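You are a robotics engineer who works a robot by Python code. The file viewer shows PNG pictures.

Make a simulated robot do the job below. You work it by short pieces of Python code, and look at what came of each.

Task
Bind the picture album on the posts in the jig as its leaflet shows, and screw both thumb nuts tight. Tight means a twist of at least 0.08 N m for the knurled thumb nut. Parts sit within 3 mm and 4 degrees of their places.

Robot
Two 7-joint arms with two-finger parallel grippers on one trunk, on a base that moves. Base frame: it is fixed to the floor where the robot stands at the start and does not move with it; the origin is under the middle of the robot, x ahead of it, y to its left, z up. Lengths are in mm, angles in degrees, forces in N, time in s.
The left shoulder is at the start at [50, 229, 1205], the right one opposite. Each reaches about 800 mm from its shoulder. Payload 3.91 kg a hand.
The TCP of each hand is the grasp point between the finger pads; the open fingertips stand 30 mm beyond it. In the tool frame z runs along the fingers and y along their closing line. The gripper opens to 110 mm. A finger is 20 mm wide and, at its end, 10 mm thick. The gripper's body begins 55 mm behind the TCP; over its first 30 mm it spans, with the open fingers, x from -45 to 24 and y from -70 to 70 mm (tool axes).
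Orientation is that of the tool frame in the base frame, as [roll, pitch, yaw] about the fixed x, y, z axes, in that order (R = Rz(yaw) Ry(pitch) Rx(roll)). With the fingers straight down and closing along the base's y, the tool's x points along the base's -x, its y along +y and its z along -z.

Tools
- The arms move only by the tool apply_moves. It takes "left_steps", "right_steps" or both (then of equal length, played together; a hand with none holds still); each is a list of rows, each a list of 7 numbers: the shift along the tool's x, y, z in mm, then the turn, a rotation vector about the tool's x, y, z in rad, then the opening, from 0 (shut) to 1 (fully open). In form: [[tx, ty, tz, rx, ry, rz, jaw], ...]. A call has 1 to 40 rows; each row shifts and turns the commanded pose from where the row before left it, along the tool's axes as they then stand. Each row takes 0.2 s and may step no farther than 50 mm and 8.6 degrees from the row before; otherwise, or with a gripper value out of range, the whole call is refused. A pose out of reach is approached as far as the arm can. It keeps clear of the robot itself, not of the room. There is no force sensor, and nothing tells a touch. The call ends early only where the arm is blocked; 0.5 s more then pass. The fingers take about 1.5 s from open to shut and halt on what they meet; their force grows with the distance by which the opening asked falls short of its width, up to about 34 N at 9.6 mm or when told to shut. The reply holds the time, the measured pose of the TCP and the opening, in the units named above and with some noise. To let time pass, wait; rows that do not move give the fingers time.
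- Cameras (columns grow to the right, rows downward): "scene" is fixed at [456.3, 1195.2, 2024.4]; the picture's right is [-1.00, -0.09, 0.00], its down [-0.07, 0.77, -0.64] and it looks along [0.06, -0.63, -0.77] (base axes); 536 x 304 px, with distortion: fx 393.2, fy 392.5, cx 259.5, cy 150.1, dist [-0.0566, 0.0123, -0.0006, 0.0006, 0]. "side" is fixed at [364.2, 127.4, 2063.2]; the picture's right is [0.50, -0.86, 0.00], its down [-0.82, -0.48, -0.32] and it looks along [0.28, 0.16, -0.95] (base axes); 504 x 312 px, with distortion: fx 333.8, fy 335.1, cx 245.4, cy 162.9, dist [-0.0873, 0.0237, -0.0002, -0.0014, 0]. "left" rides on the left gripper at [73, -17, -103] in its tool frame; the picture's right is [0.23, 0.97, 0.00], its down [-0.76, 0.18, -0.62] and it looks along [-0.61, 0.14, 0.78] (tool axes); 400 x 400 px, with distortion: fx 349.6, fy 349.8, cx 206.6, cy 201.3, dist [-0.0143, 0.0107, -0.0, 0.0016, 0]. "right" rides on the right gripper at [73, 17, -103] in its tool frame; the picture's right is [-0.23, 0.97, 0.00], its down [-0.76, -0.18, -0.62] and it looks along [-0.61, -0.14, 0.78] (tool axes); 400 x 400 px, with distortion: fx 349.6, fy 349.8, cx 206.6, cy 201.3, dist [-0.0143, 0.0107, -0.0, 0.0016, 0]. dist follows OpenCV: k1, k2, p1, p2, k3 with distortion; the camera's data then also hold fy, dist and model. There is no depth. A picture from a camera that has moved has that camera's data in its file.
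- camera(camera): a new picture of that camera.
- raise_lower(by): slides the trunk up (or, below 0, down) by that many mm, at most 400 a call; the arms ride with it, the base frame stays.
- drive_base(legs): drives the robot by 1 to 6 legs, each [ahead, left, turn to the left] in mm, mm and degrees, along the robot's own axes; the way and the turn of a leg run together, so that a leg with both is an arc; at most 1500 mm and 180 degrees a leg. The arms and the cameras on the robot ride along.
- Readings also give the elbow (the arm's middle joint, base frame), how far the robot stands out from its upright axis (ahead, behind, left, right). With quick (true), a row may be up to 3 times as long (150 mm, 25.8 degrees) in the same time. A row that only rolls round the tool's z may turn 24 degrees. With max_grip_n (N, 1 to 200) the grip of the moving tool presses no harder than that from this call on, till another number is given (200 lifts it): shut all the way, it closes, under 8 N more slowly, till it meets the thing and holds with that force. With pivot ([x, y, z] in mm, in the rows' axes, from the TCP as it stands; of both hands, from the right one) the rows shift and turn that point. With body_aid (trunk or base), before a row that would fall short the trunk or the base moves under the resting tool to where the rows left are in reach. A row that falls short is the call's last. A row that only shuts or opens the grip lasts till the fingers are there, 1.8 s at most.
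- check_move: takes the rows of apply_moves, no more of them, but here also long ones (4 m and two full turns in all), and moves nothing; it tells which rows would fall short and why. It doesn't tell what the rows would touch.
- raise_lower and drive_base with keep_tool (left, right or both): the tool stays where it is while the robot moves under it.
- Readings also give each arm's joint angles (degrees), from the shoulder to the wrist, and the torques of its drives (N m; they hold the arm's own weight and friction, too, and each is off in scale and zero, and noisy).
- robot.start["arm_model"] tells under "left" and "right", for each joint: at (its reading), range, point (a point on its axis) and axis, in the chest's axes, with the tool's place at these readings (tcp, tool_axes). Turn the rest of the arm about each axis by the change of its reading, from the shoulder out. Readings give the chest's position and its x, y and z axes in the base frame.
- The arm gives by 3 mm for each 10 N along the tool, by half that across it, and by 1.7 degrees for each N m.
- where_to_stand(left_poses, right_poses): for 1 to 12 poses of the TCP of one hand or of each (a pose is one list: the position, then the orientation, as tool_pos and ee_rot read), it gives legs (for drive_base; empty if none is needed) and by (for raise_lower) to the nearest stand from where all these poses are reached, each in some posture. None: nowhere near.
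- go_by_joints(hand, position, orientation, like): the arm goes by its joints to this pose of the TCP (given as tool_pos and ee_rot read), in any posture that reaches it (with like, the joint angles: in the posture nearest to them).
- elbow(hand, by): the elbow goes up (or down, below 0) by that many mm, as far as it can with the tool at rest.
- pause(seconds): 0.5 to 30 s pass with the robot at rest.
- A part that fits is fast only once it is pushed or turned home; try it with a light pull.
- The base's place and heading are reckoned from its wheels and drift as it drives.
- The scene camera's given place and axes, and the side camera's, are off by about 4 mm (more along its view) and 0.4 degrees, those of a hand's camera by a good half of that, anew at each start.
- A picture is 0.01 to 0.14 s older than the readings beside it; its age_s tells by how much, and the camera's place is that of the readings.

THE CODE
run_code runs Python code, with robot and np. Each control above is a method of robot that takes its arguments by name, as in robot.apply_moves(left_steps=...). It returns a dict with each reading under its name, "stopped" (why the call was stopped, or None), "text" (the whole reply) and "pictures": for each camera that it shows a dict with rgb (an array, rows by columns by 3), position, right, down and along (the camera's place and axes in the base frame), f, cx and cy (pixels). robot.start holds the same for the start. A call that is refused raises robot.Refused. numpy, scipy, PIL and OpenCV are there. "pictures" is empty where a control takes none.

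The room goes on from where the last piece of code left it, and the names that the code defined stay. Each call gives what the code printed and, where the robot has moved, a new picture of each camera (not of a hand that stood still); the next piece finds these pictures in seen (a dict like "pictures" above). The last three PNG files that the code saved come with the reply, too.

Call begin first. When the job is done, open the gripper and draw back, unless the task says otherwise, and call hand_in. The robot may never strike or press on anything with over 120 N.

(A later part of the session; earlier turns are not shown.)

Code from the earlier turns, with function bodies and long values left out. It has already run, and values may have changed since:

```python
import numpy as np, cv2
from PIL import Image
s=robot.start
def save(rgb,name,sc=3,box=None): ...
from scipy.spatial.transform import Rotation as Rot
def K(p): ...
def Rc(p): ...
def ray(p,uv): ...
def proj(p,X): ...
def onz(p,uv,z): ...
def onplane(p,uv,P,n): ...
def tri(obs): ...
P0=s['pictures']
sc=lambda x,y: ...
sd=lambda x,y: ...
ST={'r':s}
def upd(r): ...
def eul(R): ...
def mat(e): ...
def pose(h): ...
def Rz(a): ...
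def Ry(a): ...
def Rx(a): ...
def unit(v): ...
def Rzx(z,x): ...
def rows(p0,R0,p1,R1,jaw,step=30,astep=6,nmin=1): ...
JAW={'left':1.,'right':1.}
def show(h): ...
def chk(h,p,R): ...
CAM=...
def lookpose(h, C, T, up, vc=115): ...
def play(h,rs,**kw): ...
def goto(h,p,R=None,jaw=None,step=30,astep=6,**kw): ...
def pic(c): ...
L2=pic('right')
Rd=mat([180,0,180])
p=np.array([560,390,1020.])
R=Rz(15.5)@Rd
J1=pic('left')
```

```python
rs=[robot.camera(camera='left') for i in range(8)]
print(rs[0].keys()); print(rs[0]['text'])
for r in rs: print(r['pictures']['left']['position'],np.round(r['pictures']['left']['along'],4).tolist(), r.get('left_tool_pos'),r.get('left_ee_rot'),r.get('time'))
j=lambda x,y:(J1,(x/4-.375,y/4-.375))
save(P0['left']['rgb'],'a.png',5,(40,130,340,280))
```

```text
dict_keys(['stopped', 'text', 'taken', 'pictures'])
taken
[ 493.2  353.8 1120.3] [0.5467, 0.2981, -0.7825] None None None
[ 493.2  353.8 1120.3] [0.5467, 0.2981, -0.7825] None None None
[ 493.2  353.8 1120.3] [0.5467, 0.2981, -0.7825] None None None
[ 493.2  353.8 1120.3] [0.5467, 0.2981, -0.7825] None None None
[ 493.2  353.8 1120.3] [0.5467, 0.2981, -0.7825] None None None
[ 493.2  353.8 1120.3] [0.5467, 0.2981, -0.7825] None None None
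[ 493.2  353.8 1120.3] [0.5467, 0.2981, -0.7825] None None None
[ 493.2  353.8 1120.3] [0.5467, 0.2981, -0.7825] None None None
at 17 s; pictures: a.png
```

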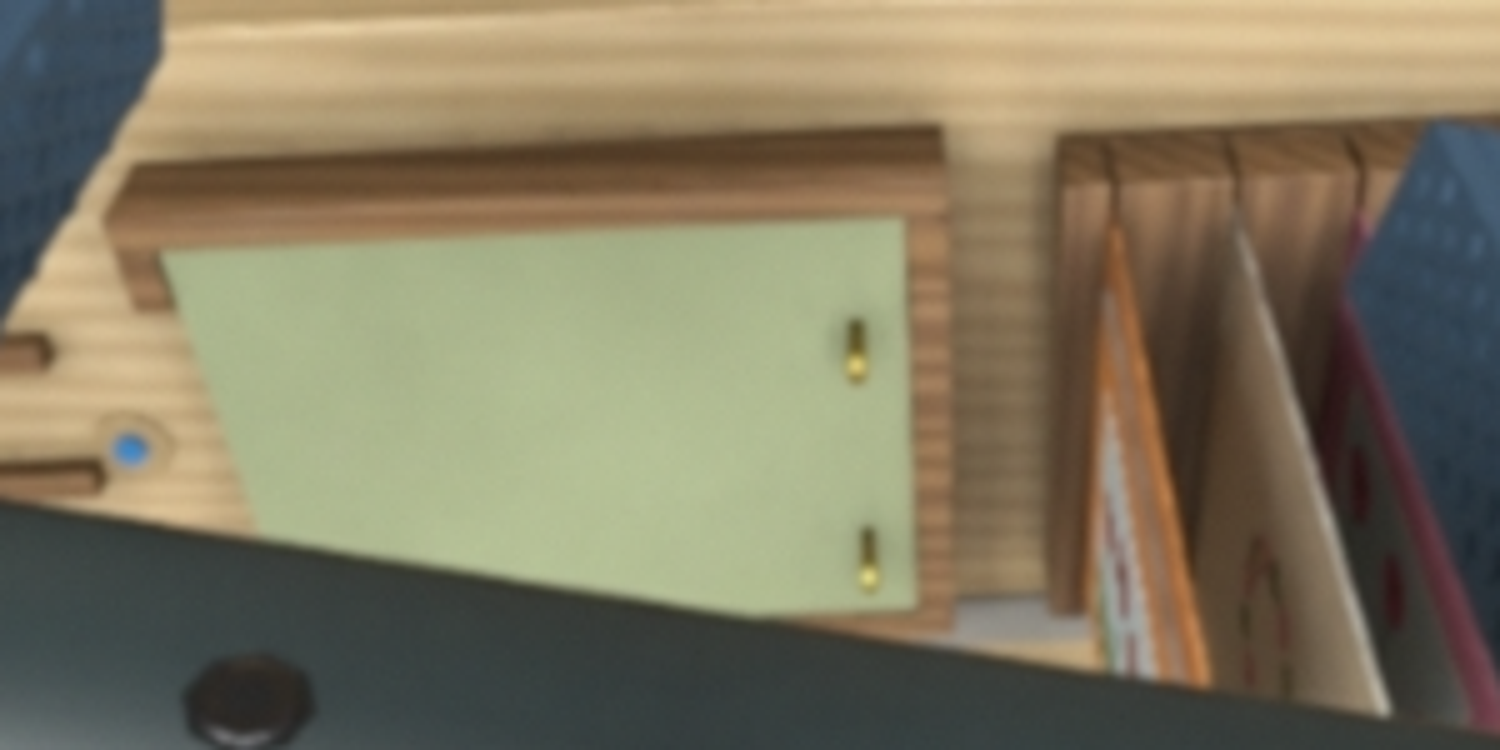

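```python
l0=lambda x,y:(P0['left'],(40+x/5-.4,130+y/5-.4))
for n,a,b in [('near post base',(856,322),(1410,12)),('near post tip',(857,372),(1450,28)),('far post base',(867,532),(1241,405)),('far post tip',(870,582),(1267,450)),('cover far left',(917,609),(1240,553)),('blue',(130,450),(210,18)),('rack far right top',(1050,613),(1393,615))]:
    print(n,*tri([l0(*a),j(*b)]))
for n,uv in [('cover near left',(903,217)),('cover near right',(163,253)),('wall',(947,213)),('wall',(104,218))]: print(n,onz(*l0(*uv),812))
print(onz(*j(388,382),812))
print('stripA',onz(*j(1195,627),787),onz(*j(1466,681),787),onz(*j(1070,635),787))
print('table edge',onz(*l0(165,45),785),onz(*l0(1050,0),785))
T=[]
for i in range(8):
    r=upd(robot.pause(seconds=0.5)); T.append([*r['left_tool_pos'],*r['left_ee_rot'],*r['right_tool_pos'],*r['left_joint angles']])
print(np.array(T)); print(r['text'])
```

```text
near post base [481.3 471.1 821.2] [0.9 0.9]
near post tip [480.8 470.6 843.6] [0.4 0.4]
far post base [557.3 492.5 822.8] [0.3 0.3]
far post tip [557.9 493.5 843.5] [0.7 0.7]
cover far left [586.4 515.8 822.9] [0.1 0.1]
blue [598.6 266.2 798.2] [0.8 0.8]
rack far right top [581.7 559.5 820.8] [1.4 1.4]
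cover near left [450.1 475.9 812. ]
cover near right [508.2 280.  812. ]
wall [446.1 487.2 812. ]
wall [499.9 264.3 812. ]
[648.4 324.1 812. ]
stripA [621.7 539.3 787. ] [598.8 617.9 787. ] [640.4 510.5 787. ]
table edge [458.9 272.8 785. ] [391.7 501.8 785. ]
[[ 558.7  390.5 1019.3  180.     0.2 -164.4  479.9 -197.1 1202.3   75.1   47.3  -61.4   66.    73.4 -101.5   30.1]
 [ 558.6  390.6 1019.2  180.     0.2 -164.4  479.9 -197.2 1202.3   75.1   47.3  -61.4   66.    73.4 -101.5   30.1]
 [ 558.6  390.6 1019.3  180.     0.2 -164.4  479.9 -197.2 1202.3   75.1   47.3  -61.4   66.    73.4 -101.5   30.1]
 [ 558.6  390.6 1019.3  180.     0.2 -164.4  479.9 -197.2 1202.3   75.1   47.3  -61.4   66.    73.4 -101.5   30.1]
 [ 558.6  390.6 1019.3  180.     0.2 -164.4  479.9 -197.1 1202.3   75.1   47.3  -61.4   66.    73.4 -101.5   30.1]
 [ 558.6  390.6 1019.3  180.     0.2 -164.4  479.9 -197.1 1202.3   75.1   47.3  -61.4   66.    73.4 -101.5   30.1]
 [ 558.6  390.6 1019.3  180.     0.2 -164.4  479.9 -197.1 1202.3   75.1   47.3  -61.4   66.    73.4 -101.5   30.1]
 [ 558.6  390.6 1019.3  180.     0.2 -164.4  479.9 -197.1 1202.3   75.1   47.3  -61.4   66.    73.4 -101.5   30.1]]
time: 20.9
left_tool_pos: [558.6, 390.6, 1019.3]
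left_ee_rot: [180.0, 0.2, -164.4]
left_gripper_width: 110.0
left_joint angles: [75.1, 47.3, -61.4, 66.0, 73.4, -101.5, 30.1]
left_joint torques: [20.91, 1.22, 6.97, 1.2, 0.07, -0.02, -0.04]
left_elbow: [266.9, 447.3, 1155.7]
right_tool_pos: [479.9, -197.1, 1202.3]
right_ee_rot: [149.0, -66.0, 38.9]
right_gripper_width: 110.0
right_joint angles: [85.7, 61.6, -69.5, 136.8, -144.3, 76.9, 57.8]
right_joint torques: [9.89, -0.09, 6.08, -0.91, -0.91, -0.29, 0.09]
right_elbow: [215.9, -494.9, 1196.4]
trunk travel left (down, up): [-425.0, 78.0]
robot x, y, heading: [0.7, -1.8, -0.1]
stands out: [606.0, 295.0, 514.0, 556.0]
chest position: [-0.1, -0.3, 1203.4]
chest axes: [[1.0, 0.0, 0.0], [0.0, 1.0, 0.0], [0.0, 0.0, 1.0]]
at 21 s; pictures: scene, side
```

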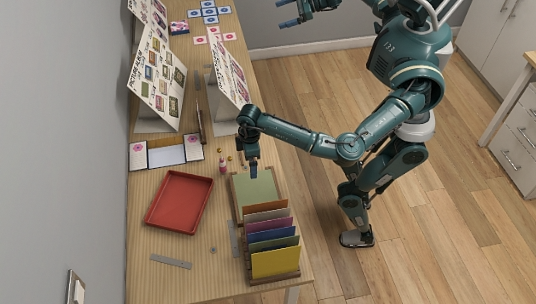

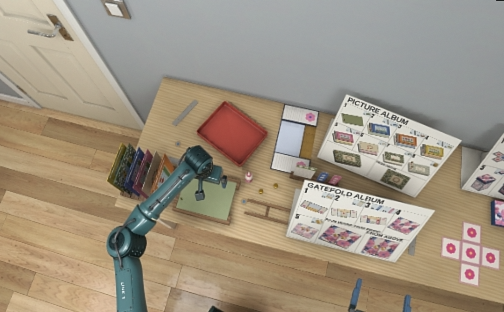

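```python
r=goto('left',[430,330,1120],jaw=0.3)
r=goto('left',[400,300,1120],Rz(80)@Rd); show('left')
p,R=lookpose('right',np.array([400,-130,1250.]),[400,300,1230],[0,0,1],vc=125)
print(p,eul(R)); chk('right',p,R)
```

```text
left at [ 431.4  327.7 1122.3] err [ 1.4 -2.3  2.3] ang 0.17 w 33.1
left at [ 400.   302.7 1117.8] err [ 0.   2.7 -2.2] ang 0.32 w 33.1
left pos [400.0, 302.7, 1117.8] rot [179.7, 0.0, -100.1] w 33.1 q [84.8, 64.9, -66.2, 113.0, 95.8, -108.7, 128.5] elb [197.9, 501.1, 1209.7] t 25.4
[ 399.9   -5.5 1223. ] [  27.3  -63.  -120. ]
every row is in reach
at 25 s; pictures: scene, left, side
```

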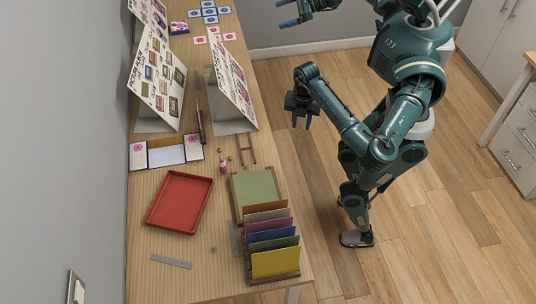

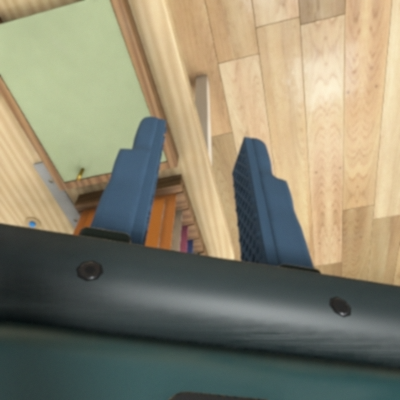

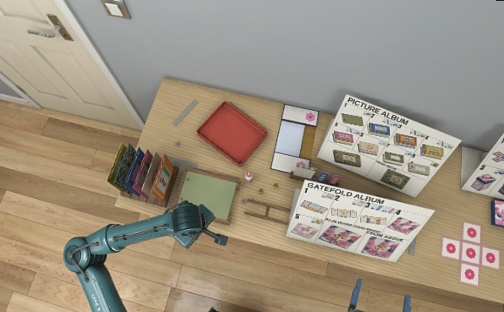

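```python
r=goto('right',p,R); upd(robot.pause(seconds=0.5)); show('right'); show('left')
G1=pic('right'); save(G1['rgb'],'a.png',4,(0,0,400,280))
```

```text
right at [ 399.8   -4.4 1218.8] err [-0.1  1.1 -4.2] ang 0.32 w 110.0
right pos [399.8, -4.6, 1219.1] rot [27.1, -63.2, -120.0] w 110.0 q [71.2, 47.9, -80.3, 115.7, -146.8, -31.7, 35.9] elb [262.5, -448.0, 1138.5] t 29.5
left pos [400.2, 302.7, 1118.2] rot [179.8, 0.0, -100.2] w 33.1 q [86.7, 64.6, -66.7, 112.4, 96.8, -109.5, 128.4] elb [199.8, 500.5, 1209.4] t 29.5
at 29 s; pictures: scene, right, side, a.png
```

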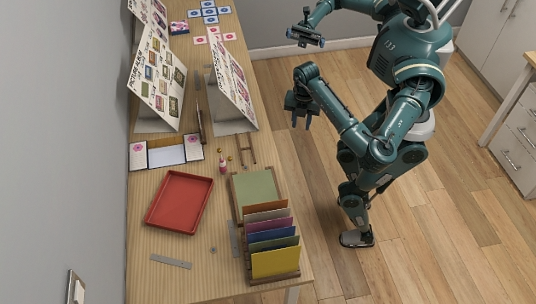

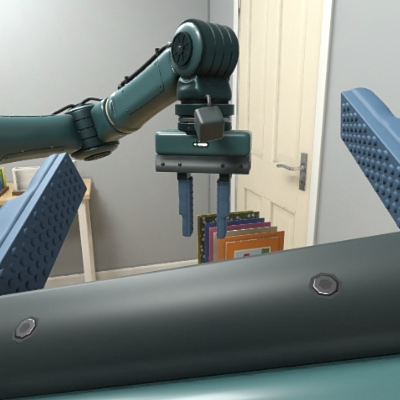

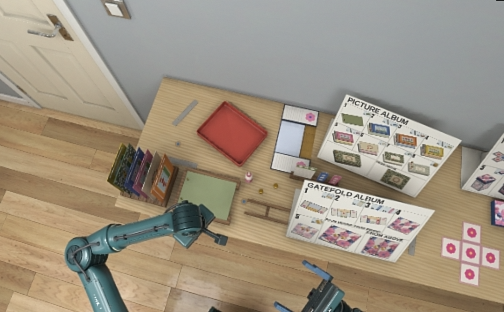

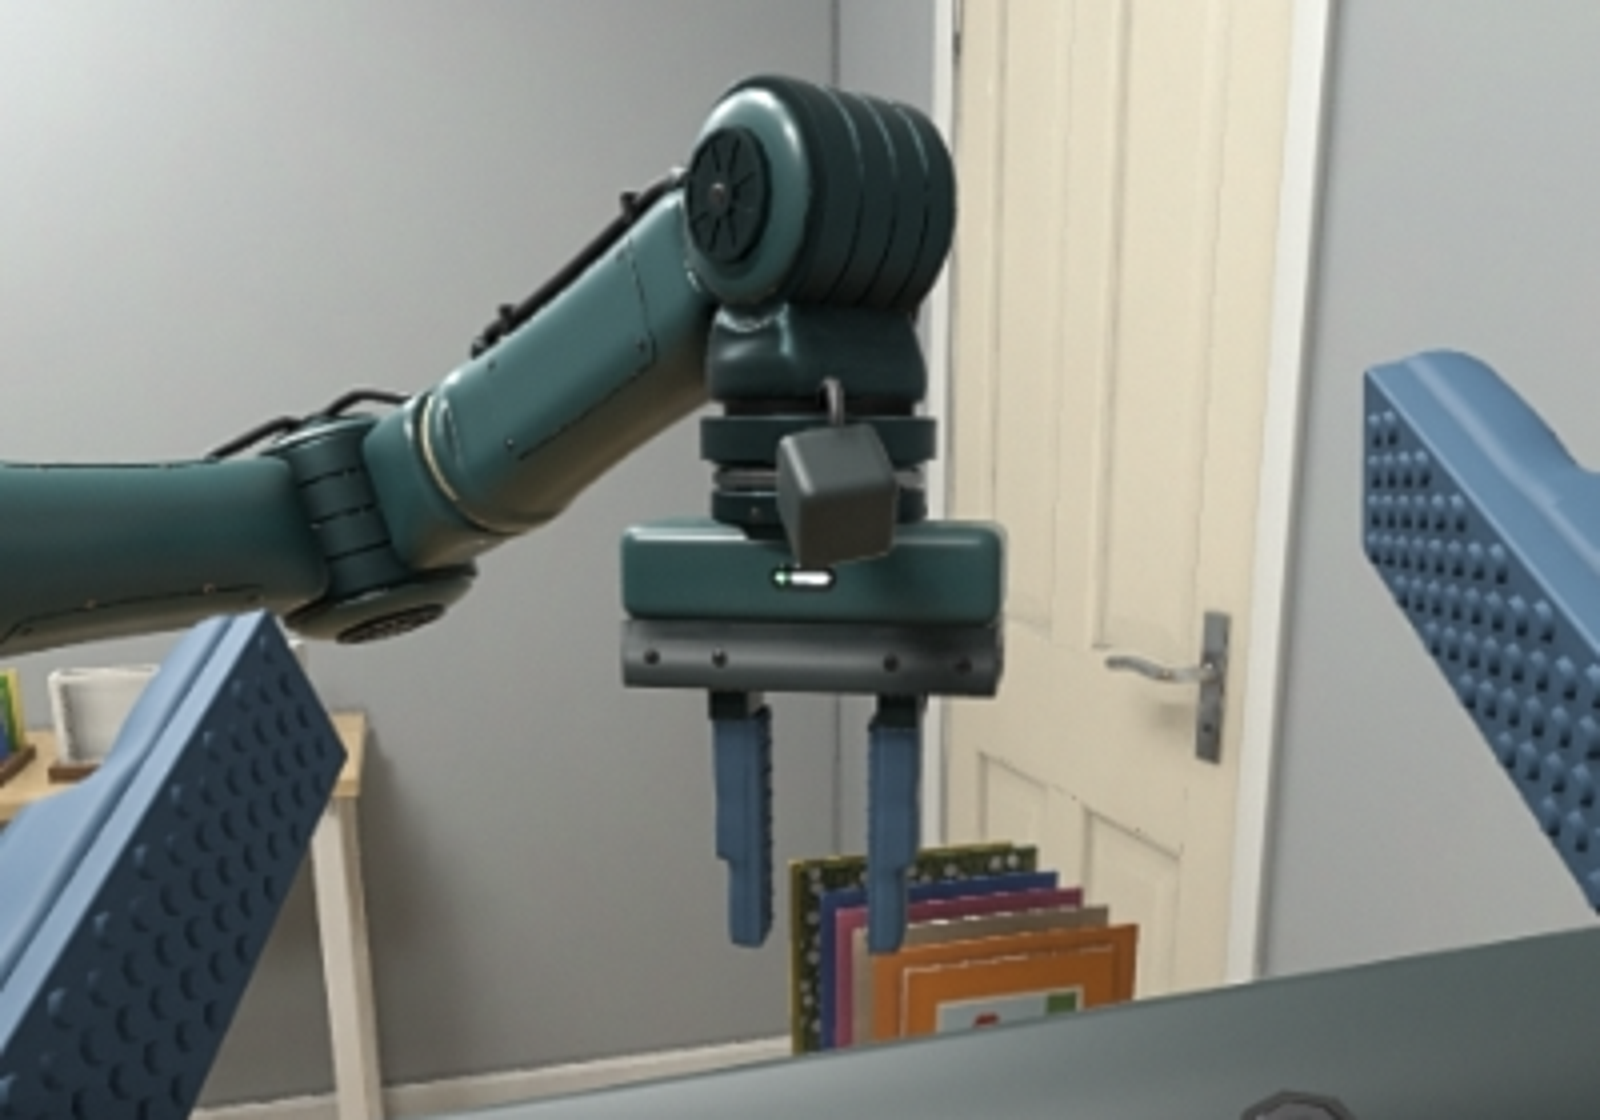

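```python
def snap(h,n=1,wait=0.5):
    if wait: upd(robot.pause(seconds=wait))
    p=dict(pic(h))
    if n>1:
        acc=p['rgb'].astype(np.float32)
        for i in range(n-1): acc+=pic(h)['rgb']
        p['rgb']=acc/n
    p['hand']=h
    if h in CAM:
        p['tp'],p['tR']=pose(h); p['w']=ST['r'][h+'_gripper_width']
    return p
def reach(h,p,R):
    p0,R0=pose(h)
    rr=rows(p0,R0,np.array(p,float),R,JAW[h],45,8)
    t=robot.check_move(**{h+'_steps':rr})['text']
    return 'every row is in reach' in t,t
r=goto('left',[300,420,1120],Rd,jaw=1)
Tg=np.array([690,-100,925.])
CALR=[]
def calviews(h,lst,store):
    for az,el,d,roll,vc in lst:
        dv=Rz(16+az)@np.array([-np.cos(np.radians(el)),0,np.sin(np.radians(el))])
        C=Tg+dv*d
        up=Rot.from_rotvec(dv*np.radians(roll)).apply([0,0,1.])
        p,R=lookpose(h,C,Tg,up,vc)
        ok,t=reach(h,p,R)
        if not ok: print('skip',az,el,d,roll,t[:120]); continue
        r=goto(h,p,R)
        if r['stopped']: break
        store.append(snap(h))
calviews('right',[(0,45,330,0,115),(25,45,300,30,115),(30,40,270,60,115),(0,50,260,80,115),(-25,45,290,35,115),(-25,45,280,-30,115),(0,60,300,-70,115),(20,55,260,-40,115),(0,30,250,0,115),(0,65,330,0,115)],CALR)
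show('right')
def sheet(ims,name,cols=4,sc=1,h=280):
    ims=[np.asarray(i)[:h].astype(np.uint8) for i in ims]
    while len(ims)%cols: ims.append(np.zeros_like(ims[0]))
    save(np.vstack([np.hstack(ims[i:i+cols]) for i in range(0,len(ims),cols)]),name,sc)
sheet([c['rgb'] for c in CALR],'a.png')
```

```text
left at [ 297.9  418.5 1121. ] err [-2.1 -1.5  1. ] ang 0.3 w 109.7
right at [ 535.3 -144.9 1054.7] err [ 1.4 -0.3  2.1] ang 0.45 w 110.0
right at [ 591.5 -200.8 1033.5] err [-1.7 -0.6 -0.2] ang 0.49 w 110.0
right at [ 624.  -202.3 1007.9] err [ 1.5 -2.  -0.8] ang 0.17 w 110.0
right at [ 609.8 -147.6 1027.2] err [-0.2  0.5  1.6] ang 0.07 w 110.0
right at [ 557.8  -91.5 1028.2] err [-0.7  1.8  0.8] ang 0.1 w 110.0
right at [ 570.1  -68.  1018.7] err [ 1.2  0.3 -0.9] ang 0.39 w 110.0
right at [ 592.3 -103.9 1072.3] err [-0.3 -0.  -0.1] ang 0.24 w 110.0
right at [ 606.7 -143.2 1025.3] err [ 1.1 -1.5  0.4] ang 0.47 w 110.0
right at [ 574.6 -132.9  963.7] err [ 0.5  0.2 -2.5] ang 0.35 w 110.0
right at [ 585.1 -128.7 1102.7] err [-0.2  1.2  2.3] ang 0.38 w 110.0
right pos [585.0, -128.6, 1102.7] rot [165.5, -48.2, 35.6] w 110.0 q [93.0, 43.1, -90.9, 105.5, 52.3, -58.4, -134.9] elb [290.9, -424.7, 1222.2] t 60.5
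at 61 s; pictures: scene, right, left, side, a.png
```

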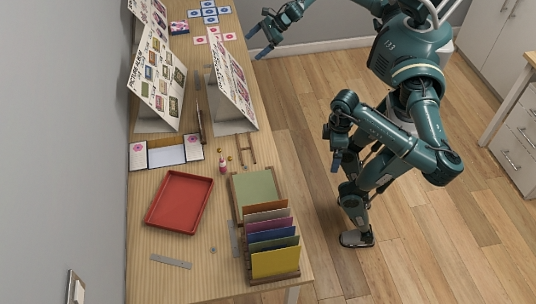

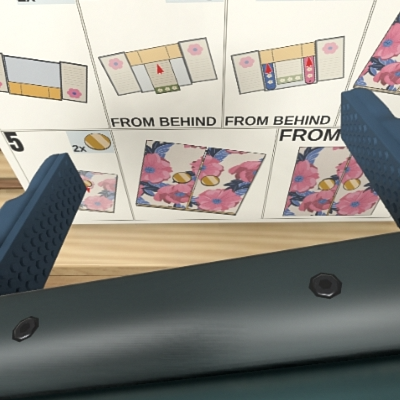

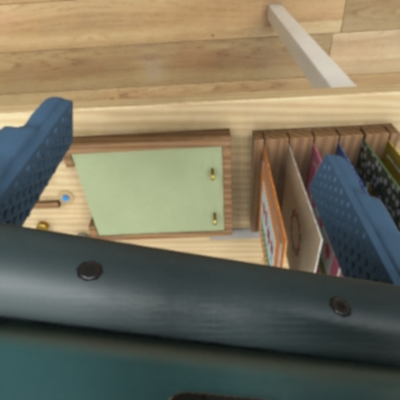

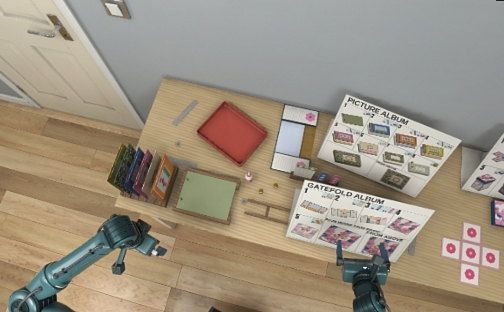

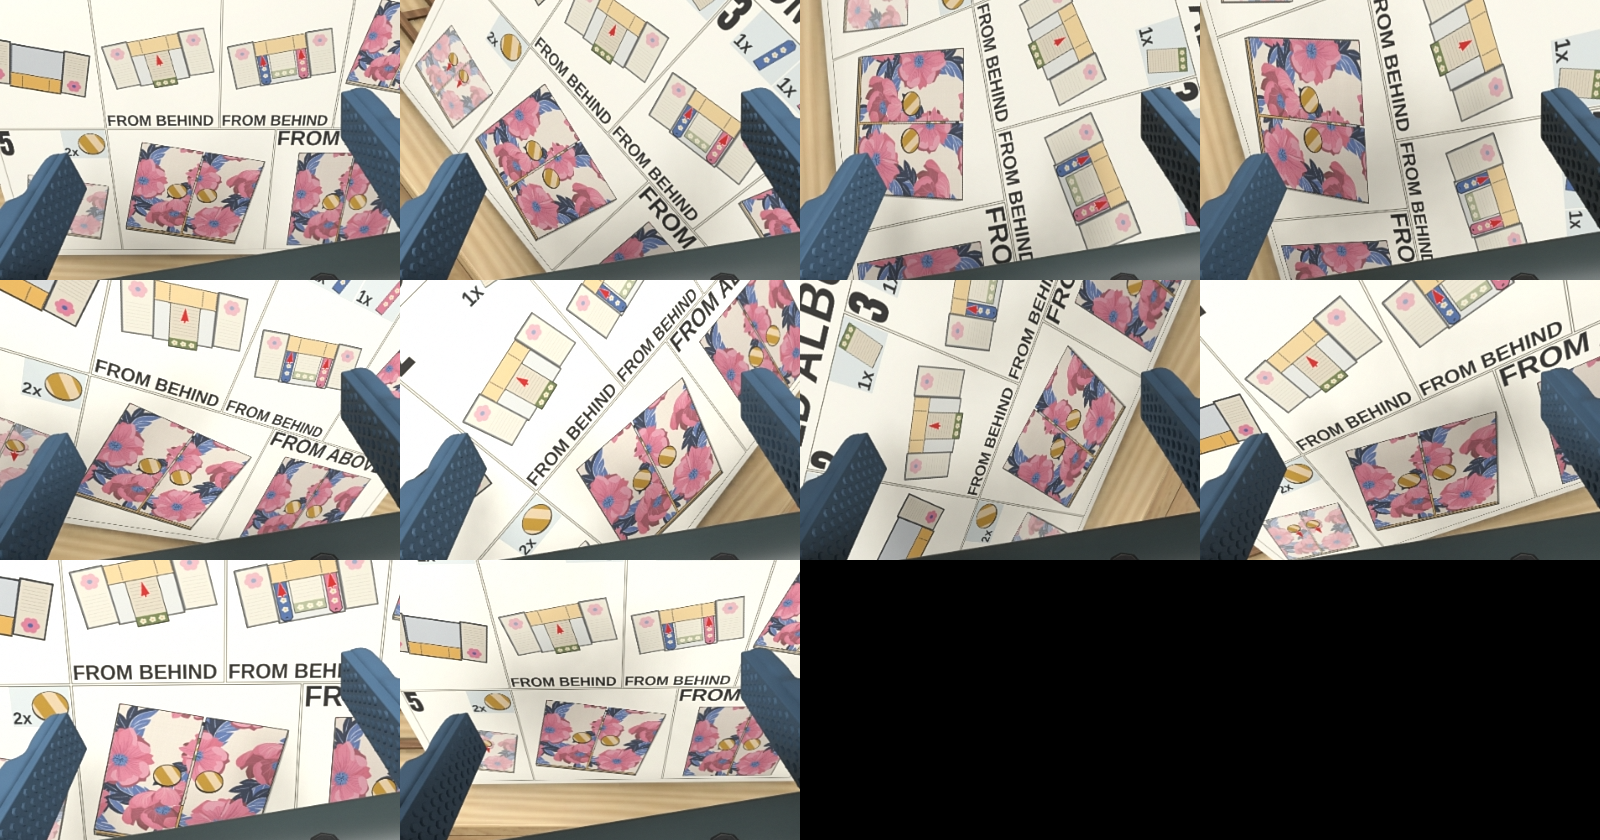

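```python
r=goto('right',[400,-420,1150]); show('right')
Tg=np.array([680,-60,925.])
p,R=lookpose('left',Tg+330*(Rz(16-25)@np.array([-.707,0,.707])),Tg,[0,0,1],115)
print(p,eul(R))
r=goto('left',[420,200,1150],R); show('left')
CALL=[]
calviews('left',[(-25,45,330,0,115),(-25,45,290,35,115),(-35,45,280,-40,115),(-10,50,260,-80,115),(0,45,290,-30,115),(15,50,280,0,115),(0,60,300,60,115),(-20,55,260,80,115),(-10,30,250,10,115),(-15,65,330,0,115)],CALL)
show('left')
sheet([c['rgb'] for c in CALL],'a.png')
```

```text
right at [ 440.5 -358.1 1139.3] err [ 40.5  61.9 -10.7] ang 0.1 w 110.0
right pos [440.5, -358.1, 1139.3] rot [165.6, -48.2, 35.6] w 110.0 q [91.3, 95.5, -80.7, 127.1, 80.9, -50.8, -172.5] elb [40.3, -539.2, 1216.0] t 65.5
[ 519.4  -34.4 1052.3] [-148.2  -65.9  -43.1]
left at [ 392.   250.3 1142.4] err [-28.   50.3  -7.6] ang 37.7 w 109.7
left pos [392.0, 250.3, 1142.4] rot [-132.9, -46.2, -87.3] w 109.7 q [81.5, 98.0, -76.2, 143.7, 70.9, -33.6, 172.4] elb [29.0, 539.6, 1217.3] t 70.2
skip -25 45 330 0 left hand would fall short: row 1, 2, 3, 4, 5, 6, 7, 8 (row 1: joint 4, 7 at its end (1 is at the shoulder); short by 39
skip -25 45 290 35 left hand would fall short: row 1, 2, 3, 4, 5, 6, 7, 8, 9, 10 (row 1: joint 4, 7 at its end (1 is at the shoulder); shor
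skip -35 45 280 -40 left hand would fall short: row 1, 2, 3, 4, 5, 6, 7, 8 (row 1: joint 3, 4, 7 at its end (1 is at the shoulder); short by
skip -10 50 260 -80 left hand would fall short: row 1, 2, 3, 4, 5, 6, 7, 8, 9 (row 1: joint 3, 4, 7 at its end (1 is at the shoulder); short
skip 0 45 290 -30 left hand would fall short: row 1, 2, 3, 4, 5, 6, 7, 8, 9 (row 1: joint 4, 7 at its end (1 is at the shoulder); short by
skip 15 50 280 0 left hand would fall short: row 1, 2, 3, 4, 5, 6, 7, 8, 9, 10 (row 1: joint 4, 7 at its end (1 is at the shoulder); shor
skip 0 60 300 60 left hand would fall short: row 1, 2, 3, 4, 5, 6, 7, 8, 9, 10, 11, 12, 13, 14, 15 (row 1: joint 4, 7 at its end (1 is at
skip -20 55 260 80 left hand would fall short: row 1, 2, 3, 4, 5, 6, 7, 8, 9, 10, 11, 12, 13, 14, 15, 16 (row 1: joint 4, 7 at its end (1 i
skip -10 30 250 10 left hand would fall short: row 1, 2, 3, 4, 5, 6, 7, 8, 9, 10 (row 1: joint 4, 7 at its end (1 is at the shoulder); shor
skip -15 65 330 0 left hand would fall short: row 1, 2, 3, 4, 5, 6, 7, 8, 9 (row 1: joint 4, 7 at its end (1 is at the shoulder); short by
left pos [392.0, 250.3, 1142.4] rot [-132.9, -46.2, -87.3] w 109.7 q [81.5, 98.0, -76.2, 143.7, 70.9, -33.6, 172.4] elb [29.0, 539.6, 1217.3] t 70.2
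Traceback (most recent call last):
  File "code13", line 10, in <module>
    sheet([c['rgb'] for c in CALL],'a.png')
    ~~~~~^^^^^^^^^^^^^^^^^^^^^^^^^^^^^^^^^^
  File "code12", line 37, in sheet
    save(np.vstack([np.hstack(ims[i:i+cols]) for i in range(0,len(ims),cols)]),name,sc)
         ~~~~~~~~~^^^^^^^^^^^^^^^^^^^^^^^^^^^^^^^^^^^^^^^^^^^^^^^^^^^^^^^^^^^^
ValueError: need at least one array to concatenate
at 70 s; pictures: scene, right, left, side
```

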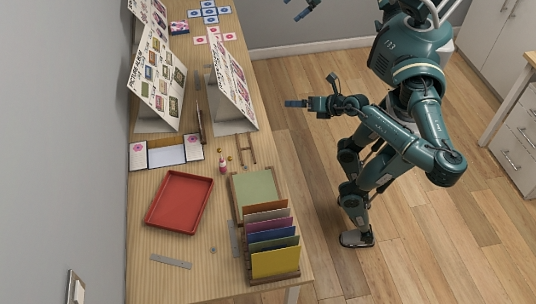

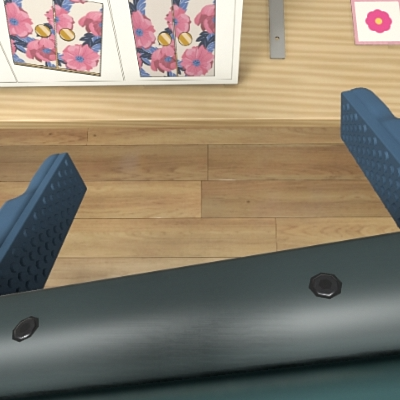

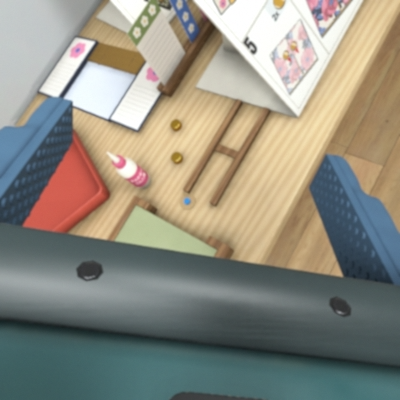

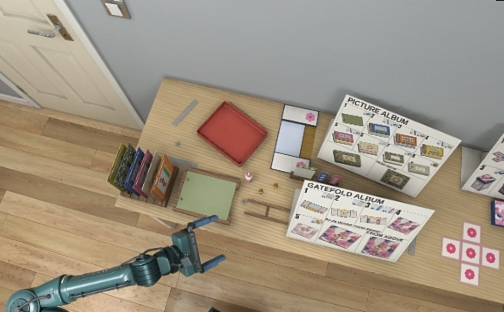

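```python
from scipy.optimize import least_squares
AM=s['arm_model']
def chest():
    r=ST['r']; return np.array(r['chest position'],float),np.array(r['chest axes'],float).T
def fk(h,q,ch=None):
    m=AM[h]; R=np.eye(3); t=np.zeros(3); pts=[]
    for i in range(7):
        pt=np.array(m['point'][i]); pts.append(R@pt+t)
        Ri=Rot.from_rotvec(unit(m['axis'][i])*np.radians(q[i]-m['at'][i])).as_matrix()
        t=t+R@(pt-Ri@pt); R=R@Ri
    c,Rch=ch if ch is not None else chest()
    u,_,vt=np.linalg.svd(np.array(m['tool_axes']).T)
    return Rch@(R@np.array(m['tcp'])+t)+c, Rch@R@(u@vt), np.array(pts)@Rch.T+c
def qnow(h): return np.array(ST['r'][h+'_joint angles'])
for h in CAM:
    p,R,pts=fk(h,qnow(h)); print(p-pose(h)[0],np.degrees(Rot.from_matrix(R.T@pose(h)[1]).magnitude()),pts[3],ST['r'][h+'_elbow'])
def ik(h,p,R,q0,ch=None,w=0.02):
    lo,hi=np.array(AM[h]['range']).T; q0=np.clip(np.array(q0,float),lo+3,hi-3)
    def f(q):
        pp,RR,_=fk(h,q,ch); return np.r_[pp-p,200*Rot.from_matrix(R.T@RR).as_rotvec(),w*(q-q0)]
    r=least_squares(f,q0,bounds=(lo+2,hi-2),max_nfev=60)
    return r.x,np.linalg.norm(r.fun[:6])
def margin(h,q):
    lo,hi=np.array(AM[h]['range']).T; return np.minimum(q-lo,hi-q).min()
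def iks(h,p,R,ch=None):
    out=[]
    for q5,q6 in [(90,-80),(-90,80),(0,-60),(0,60),(90,60),(-90,-60)]:
        for q7 in (-100,0,100):
            q,e=ik(h,np.array(p,float),R,[70,45,-60,90,q5,q6,q7],ch)
            if e<1 and not any(np.abs(q-o).max()<25 for o in out): out.append(q)
    out.sort(key=lambda q:-margin(h,q))
    return out
p,R=lookpose('left',Tg+330*(Rz(16-25)@np.array([-.707,0,.707])),Tg,[0,0,1],115)
for q in iks('left',[470,60,1130],R): print(q,margin('left',q),fk('left',q)[2][3])
for q in iks('right',pose('right')[0],pose('right')[1]): print(q,margin('right',q),fk('right',q)[2][3])
```

```text
[ 0.7 -0.1  1.3] 0.12503873649426656 [  26.6  538.2 1219.8] [29.0, 539.6, 1217.3]
[ 0.5 -1.   0.6] 0.09184291561761804 [  39.  -539.9 1218.3] [39.5, -539.3, 1216.5]
[  81.4   34.4  -85.3  132.5   15.   -90.3 -108.1] 11.509810318280643 [ 313.8  387.  1173.3]
[ 109.1   30.8 -111.9  132.5   23.4  -82.3  -85.1] 11.508663204257289 [ 312.6  371.1 1294.9]
[ 17.  -16.  -25.9 132.5 -21.5 -84.6 170. ] 2.0000000001701608 [153.1 134.5 934.3]
[  90.4   34.4  -93.9  132.5 -162.    88.2   79.2] 2.0000000000000284 [ 316.5  387.2 1212.1]
[ 21.8  -7.  -29.8 132.5 162.   88.1  -0.1] 2.0000000000000284 [179.6 180.5 933.7]
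[ 74.1  96.  -64.5 127.2 -98.4  49.1   8. ] 16.839142652088043 [  38.1 -539.7 1224. ]
[  3.  135.7 -20.6 127.2 130.1  -4.2 160.8] 11.216008045606628 [  56.8 -451.2 1429.3]
[  2.4 136.8 -20.8 127.2 -36.3   3.3 -32.3] 10.246436112989755 [  58.8 -447.1 1433.3]
[  -0.4  142.2  -22.1  127.2   57.9    5.  -123.9] 4.782375317862801 [  69.7 -425.4 1452. ]
[  28.1   27.7   25.2  127.2   49.9 -113.   160.8] 2.000000000455671 [ 193.  -381.3  981.7]
[  31.4  103.2  -27.4  127.3   84.6  -39.2 -170. ] 2.0000000000000284 [  32.5 -533.5 1273.6]
at 70 s; pictures: none, as the robot has not moved
```

```python
def gbj(h,p,R,like=None):
    kw={} if like is None else {'like':[float(v) for v in like]}
    r=upd(robot.go_by_joints(hand=h,position=[float(v) for v in p],orientation=[float(v) for v in eul(R)],**kw)); show(h); return r
pr=np.array([470,-400,1220.]); Rr=pose('right')[1]
q,e=ik('right',pr,Rr,[74,70,-64,120,-98,49,8]); print(q,e)
gbj('right',pr,Rr,q)
pl=np.array([500,150,1200.])
q,e=ik('left',pl,R,[81,34,-85,132,15,-90,-108]); print(q,e)
gbj('left',pl,R,q)
CALL=[]
calviews('left',[(-25,45,330,0,115),(-25,45,290,35,115),(-35,45,280,-40,115),(-10,50,260,-80,115),(0,45,290,-30,115),(15,50,280,0,115),(0,60,300,60,115),(-20,55,260,80,115),(-10,30,250,10,115),(-15,65,330,0,115)],CALL)
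show('left')
sheet([c['rgb'] for c in CALL],'a.png')
```

```text
[ 81.8  88.7 -56.3 111.7 -87.5  64.3  -3.9] 0.00527853446006672
right pos [470.6, -400.1, 1220.2] rot [165.2, -48.1, 35.6] w 110.0 q [76.2, 88.9, -51.1, 112.0, -87.8, 63.9, -3.9] elb [75.0, -539.7, 1221.0] t 74.6
[  87.9   53.   -76.   132.3   31.4  -75.9 -119.7] 0.007574934433506061
left pos [501.3, 149.1, 1199.7] rot [-147.8, -65.7, -43.5] w 109.7 q [93.1, 53.5, -81.8, 132.3, 31.9, -74.3, -116.9] elb [251.5, 465.9, 1228.9] t 80.8
left at [ 516.   -34.7 1052.4] err [-3.3 -0.3  0.1] ang 0.39 w 109.7
left at [ 551.3  -51.1 1029.5] err [3.2 2.4 2.3] ang 0.25 w 109.7
left at [ 567.3   -5.4 1020.4] err [-1.5 -0.8 -0.8] ang 0.22 w 109.7
left at [ 587.9  -45.9 1025.3] err [ 0.  -1.  -0.5] ang 0.39 w 109.7
left at [ 550.5  -85.8 1027.1] err [ 0.9 -1.6  0.6] ang 0.34 w 109.7
skip 15 50 280 0 left hand would fall short: row 6 (row 6: joint 2 at its end (1 is at the shoulder); short by 7.0 mm and 7.0 degrees; no
skip 0 60 300 60 left hand would fall short: row 9, 10, 11, 12 (row 9: joint 2 at its end (1 is at the shoulder); short by 5.0 mm and 7.0
left at [ 596.4  -77.7 1033.4] err [-0.9  1.2  0.3] ang 0.4 w 109.7
left at [560.8 -78.9 965.4] err [ 0.4 -2.1 -0.8] ang 0.21 w 109.7
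left at [ 569.2  -58.9 1101.6] err [-1.5  2.8  1.3] ang 0.51 w 109.7
left pos [569.5, -59.1, 1101.5] rot [-165.0, -48.0, -19.1] w 109.7 q [98.1, 4.2, -96.4, 86.0, 48.5, -80.2, -104.6] elb [356.4, 232.1, 1246.0] t 103.8
at 104 s; pictures: scene, right, left, side, a.png
```

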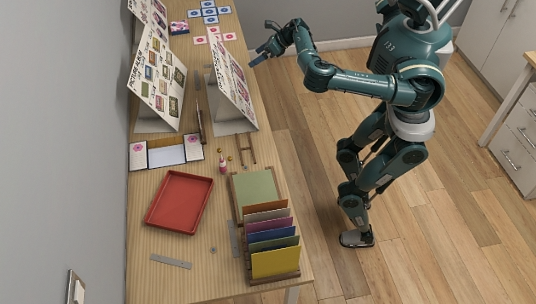

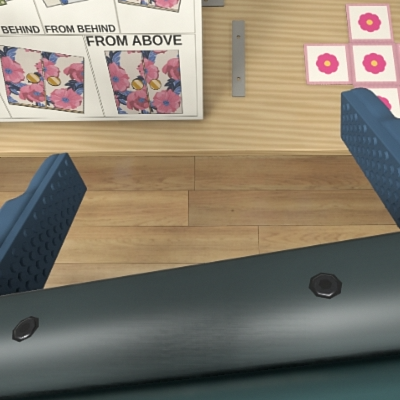

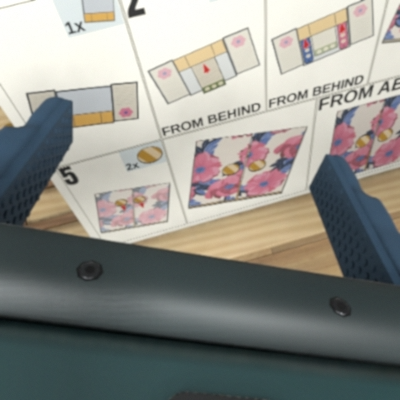

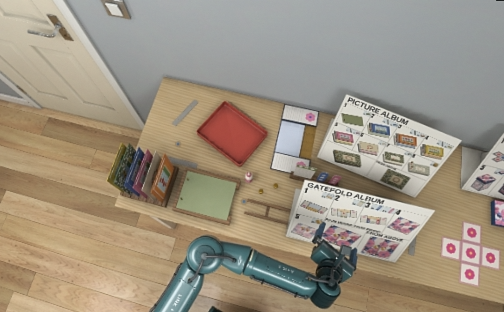

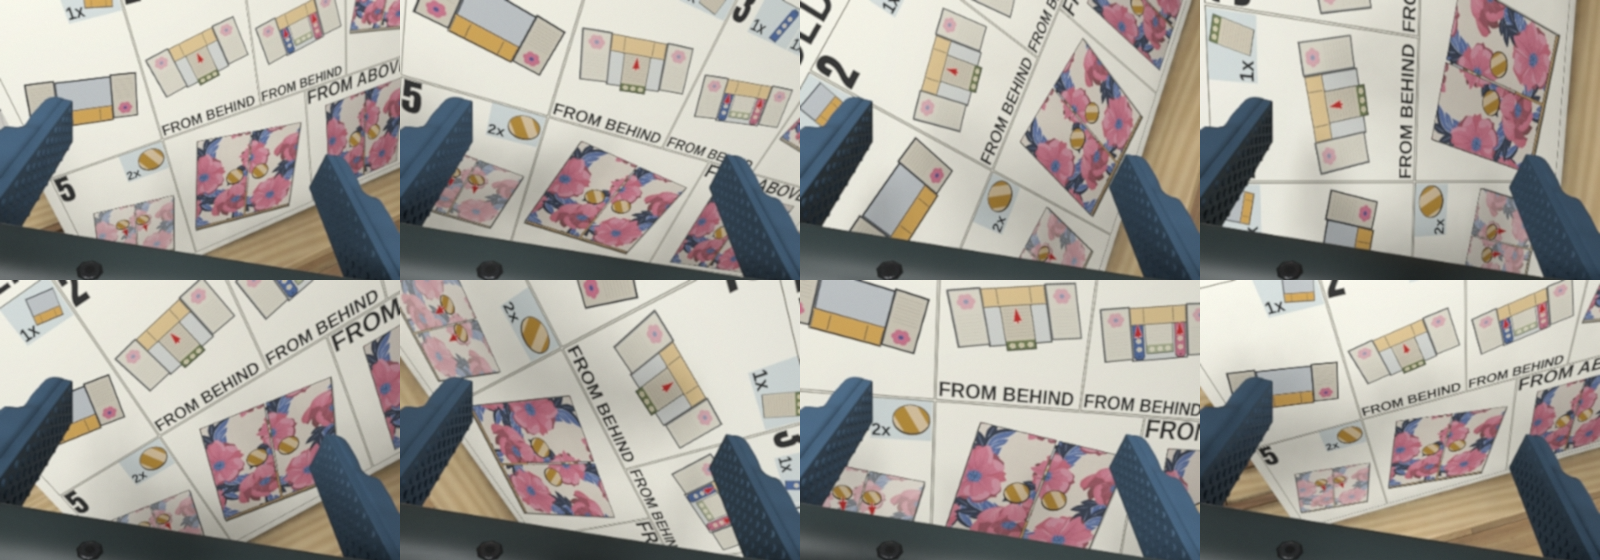

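```python
def hmask(h):
    m=np.zeros((400,400),np.uint8)
    if h=='right': poly=[(3,3),(396,3),(396,100),(365,80),(335,85),(335,140),(385,225),(55,280),(95,190),(72,145),(40,150),(3,190)]
    else: poly=[(3,3),(396,3),(396,200),(350,150),(322,148),(303,187),(335,270),(35,222),(80,142),(80,92),(42,92),(3,120)]
    cv2.fillPoly(m,[np.array(poly)],255); return m
def rectify(p,O,ex,ey,W,H,sc,interp=cv2.INTER_CUBIC,img=None):
    gx,gy=np.meshgrid(np.arange(W)/sc,np.arange(H)/sc)
    X=np.array(O,float)+gx.reshape(-1,1)*ex+gy.reshape(-1,1)*ey
    c=(X-p['position'])@Rc(p); x=c[:,0]/c[:,2]; y=c[:,1]/c[:,2]; k1,k2,p1,p2,k3=p['dist']; r2=x*x+y*y
    f=1+k1*r2+k2*r2*r2; xd=x*f+2*p1*x*y+p2*(r2+2*x*x); yd=y*f+p1*(r2+2*y*y)+2*p2*x*y
    mx=(xd*p['f']+p['cx']).reshape(H,W).astype(np.float32); my=(yd*p['fy']+p['cy']).reshape(H,W).astype(np.float32)
    return cv2.remap(np.asarray(p['rgb'] if img is None else img),mx,my,interp)
ex=Rz(16)@np.array([0,-1.,0]); ey=Rz(16)@np.array([-.5,0,-.866]); O=np.array([708,108,1050.])
views=CALR+CALL
sift=cv2.SIFT_create(); recs=[]
for v in views:
    g=cv2.cvtColor(rectify(v,O,ex,ey,640,450,1.5),cv2.COLOR_RGB2GRAY); m=rectify(v,O,ex,ey,640,450,1.5,cv2.INTER_NEAREST,hmask(v['hand']))
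    g=cv2.GaussianBlur(g,(0,0),1.3 if v['hand']=='right' else 0.6)
    recs.append((g,m,*sift.detectAndCompute(g,m)))
ref=0; g0,m0,k0,d0=recs[ref]
pts0=cv2.goodFeaturesToTrack(g0,200,0.03,10,mask=cv2.erode(m0,np.ones((23,23))))[:,0]
obs=[]
for i,(g,m,k,d) in enumerate(recs):
    ms=[a for a,b in cv2.BFMatcher().knnMatch(d0,d,k=2) if a.distance<0.8*b.distance and np.linalg.norm(np.subtract(k0[a.queryIdx].pt,k[a.trainIdx].pt))<40]
    H,inl=cv2.findHomography(np.float32([k0[a.queryIdx].pt for a in ms]),np.float32([k[a.trainIdx].pt for a in ms]),cv2.RANSAC,1.5)
    gw=cv2.warpPerspective(g,H,(640,450),flags=cv2.INTER_CUBIC|cv2.WARP_INVERSE_MAP); mw=cv2.erode(cv2.warpPerspective(m,H,(640,450),flags=cv2.INTER_NEAREST|cv2.WARP_INVERSE_MAP),np.ones((23,23)))
    hp=lambda a:np.clip(a.astype(np.float32)/cv2.GaussianBlur(a.astype(np.float32)+1,(0,0),8)*128,0,255).astype(np.uint8)
    p1,st,er=cv2.calcOpticalFlowPyrLK(hp(g0),hp(gw),pts0,None,winSize=(21,21),maxLevel=0)
    n=0
    for jn,(a,b) in enumerate(zip(pts0,p1)):
        if st[jn] and mw[int(a[1]),int(a[0])] and np.linalg.norm(a-b)<1.5:
            c=cv2.perspectiveTransform(b[None,None].astype(float),H)[0,0]/1.5
            obs.append((i,jn,*proj(views[i],O+c[0]*ex+c[1]*ey)[0])); n+=1
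    print(i,inl.sum(),n,end='; ')
obs=np.array(obs); vi=obs[:,0].astype(int); pj=obs[:,1].astype(int)
nrm=np.zeros((len(obs),2))
for i,v in enumerate(views): nrm[vi==i]=cv2.undistortPoints(obs[vi==i,2:][:,None],K(v),np.array(v['dist']))[:,0]
NV=len(views); NP=len(pts0); hi=np.array([0 if v['hand']=='right' else 1 for v in views])
Cp=np.array([v['position'] for v in views]); CR=np.array([Rc(v) for v in views]); ez=np.cross(ex,ey)
def unpack(x): return x[:12].reshape(2,6),x[12:15],x[15:15+6*NV].reshape(NV,6),x[15+6*NV:].reshape(NP,2)
def res(x):
    he,pl,dv,uv=unpack(x)
    d=he[hi]+dv
    C=Cp+np.einsum('nij,nj->ni',CR,d[:,:3]); R=CR@Rot.from_rotvec(np.radians(d[:,3:])).as_matrix()
    X=O+uv[:,:1]*ex+uv[:,1:]*ey+(pl[0]+pl[1]*(uv[:,:1]-200)/100+pl[2]*(uv[:,1:]-150)/100)*ez
    c=np.einsum('nij,ni->nj',R[vi],X[pj]-C[vi])
    return np.r_[((c[:,:2]/c[:,2:]-nrm)*350/0.25).ravel(),(dv/np.array([.5,.5,.5,.12,.12,.12])).ravel(),(he/np.array([4,4,4,.5,.5,.5])).ravel()]
x0=np.r_[np.zeros(15+6*NV),(pts0/1.5).ravel()]
sol=least_squares(res,x0,loss='soft_l1',max_nfev=40)
he,pl,dv,uv=unpack(sol.x)
np.set_printoptions(precision=2)
print(); print(he); print(pl); print(dv); print('rms px',np.sqrt(np.mean(sol.fun[:2*len(obs)]**2))*.25)
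cov=np.linalg.pinv(sol.jac.T@sol.jac); print(np.sqrt(np.diag(cov))[:15])
```

```text
0 899 200; 1 298 157; 2 283 138; 3 244 137; 4 309 169; 5 295 144; 6 284 154; 7 274 138; 8 226 116; 9 329 190; 10 265 182; 11 244 148; 12 223 125; 13 205 107; 14 239 136; 15 238 133; 16 220 121; 17 235 181; 
[[ 0.78  0.17  5.86  0.21  0.36  0.16]
 [ 1.81 -0.39 -6.58 -0.15  0.15  0.12]]
[-10.88   0.59  -0.01]
[[ 0.46  0.13  0.21 -0.03  0.03 -0.01]
 [ 0.19 -0.03 -0.36  0.01  0.03  0.01]
 [-0.8  -1.06  0.31  0.13  0.01  0.05]
 [ 0.08  1.    0.16  0.    0.05  0.07]
 [ 0.03 -0.09 -0.58 -0.01 -0.05 -0.06]
 [ 0.49  0.74  0.09 -0.04 -0.04 -0.03]
 [-0.22 -0.22  0.15  0.05 -0.09  0.05]
 [-0.82  0.46 -1.11 -0.06 -0.01 -0.02]
 [ 0.25  0.21 -0.12 -0.05  0.   -0.04]
 [-0.24 -0.33 -0.42  0.07  0.08  0.01]
 [-0.05 -0.1   0.06  0.06 -0.01 -0.07]
 [-0.17 -0.49 -0.41 -0.11  0.03 -0.  ]
 [ 0.4  -0.16  0.23  0.04  0.08  0.06]
 [ 0.53  1.69  0.81 -0.02  0.   -0.06]
 [-0.07  0.17 -0.05 -0.03 -0.05  0.05]
 [-0.11 -0.27 -0.41 -0.1  -0.01 -0.01]
 [-0.01 -0.13  0.36  0.05 -0.02 -0.04]
 [ 0.24 -0.75 -1.65  0.06  0.    0.07]]
rms px 0.07641034226185052
[0.29 0.47 1.58 0.06 0.06 0.1  0.31 0.49 1.66 0.06 0.06 0.1  0.66 0.11 0.09]
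at 104 s; pictures: none, as the robot has not moved
```

```python
def jaw(h,w,**kw):
    JAW[h]=min(1.,max(0.,w/110.))
    r=upd(robot.apply_moves(**{h+'_steps':[[0,0,0,0,0,0,JAW[h]]]},**kw)); return r[h+'_gripper_width']
r=goto('left',[480,100,1150])
FG={'left':[],'right':[]}
for w in (110,70,30):
    for h in FG:
        jaw(h,w); FG[h].append(snap(h,3))
        print(h,FG[h][-1]['w'])
HE={'right':he[0].copy(),'left':he[1].copy()}
def fix(p):
    q=dict(p); h=p['hand']; R=Rc(p); 
    if 'raw' in p: pos,R=p['raw']
    else: pos=np.array(p['position'],float)
    q['raw']=(pos,R)
    q['position']=pos+R@HE[h][:3]; R2=R@Rot.from_rotvec(np.radians(HE[h][3:])).as_matrix()
    q['right'],q['down'],q['along']=R2.T; return q
def draw(p,name,sc=4,box=(0,0,400,280),pts=(),lines=(),uvs=()):
    im=np.array(Image.fromarray(np.clip(p['rgb'],0,255).astype(np.uint8)).crop(box).resize((int((box[2]-box[0])*sc),int((box[3]-box[1])*sc)),Image.BICUBIC))
    T=lambda uv:tuple(np.round(((np.array(uv)-box[:2]+.5)*sc-.5)*16).astype(int).tolist())
    for X in pts: cv2.circle(im,T(proj(p,X)[0]),40,(255,0,0),-1,cv2.LINE_AA,4)
    for uv in uvs: cv2.circle(im,T(uv),40,(0,255,255),-1,cv2.LINE_AA,4)
    for L in lines:
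        L=np.array(L,float); Q=np.vstack([np.linspace(a,b,8) for a,b in zip(L[:-1],L[1:])]); U=proj(p,Q)
        for a,b in zip(U[:-1],U[1:]): cv2.line(im,T(a),T(b),(255,0,0),1,cv2.LINE_AA,4)
    if name: Image.fromarray(im).save(name)
    return im
def fingerlines(p):
    return [[p['tp']+p['tR']@np.array(c) for c in [(10,sg*p['w']/2,-30),(10,sg*p['w']/2,30),(-10,sg*p['w']/2,30),(-10,sg*p['w']/2,-30)]] for sg in (-1,1)]
for h,nm in (('left','a.png'),('right','b.png')):
    Image.fromarray(np.vstack([draw(fix(p),None,4,(0,75,400,205),lines=fingerlines(p)) for p in FG[h]])).save(nm)
```

```text
left at [ 479.3  100.7 1150.7] err [-0.7  0.7  0.7] ang 0.3 w 109.7
left 109.7
right 110.0
left 69.6
right 70.0
left 29.9
right 30.1
at 113 s; pictures: scene, right, left, side, a.png, b.png
```

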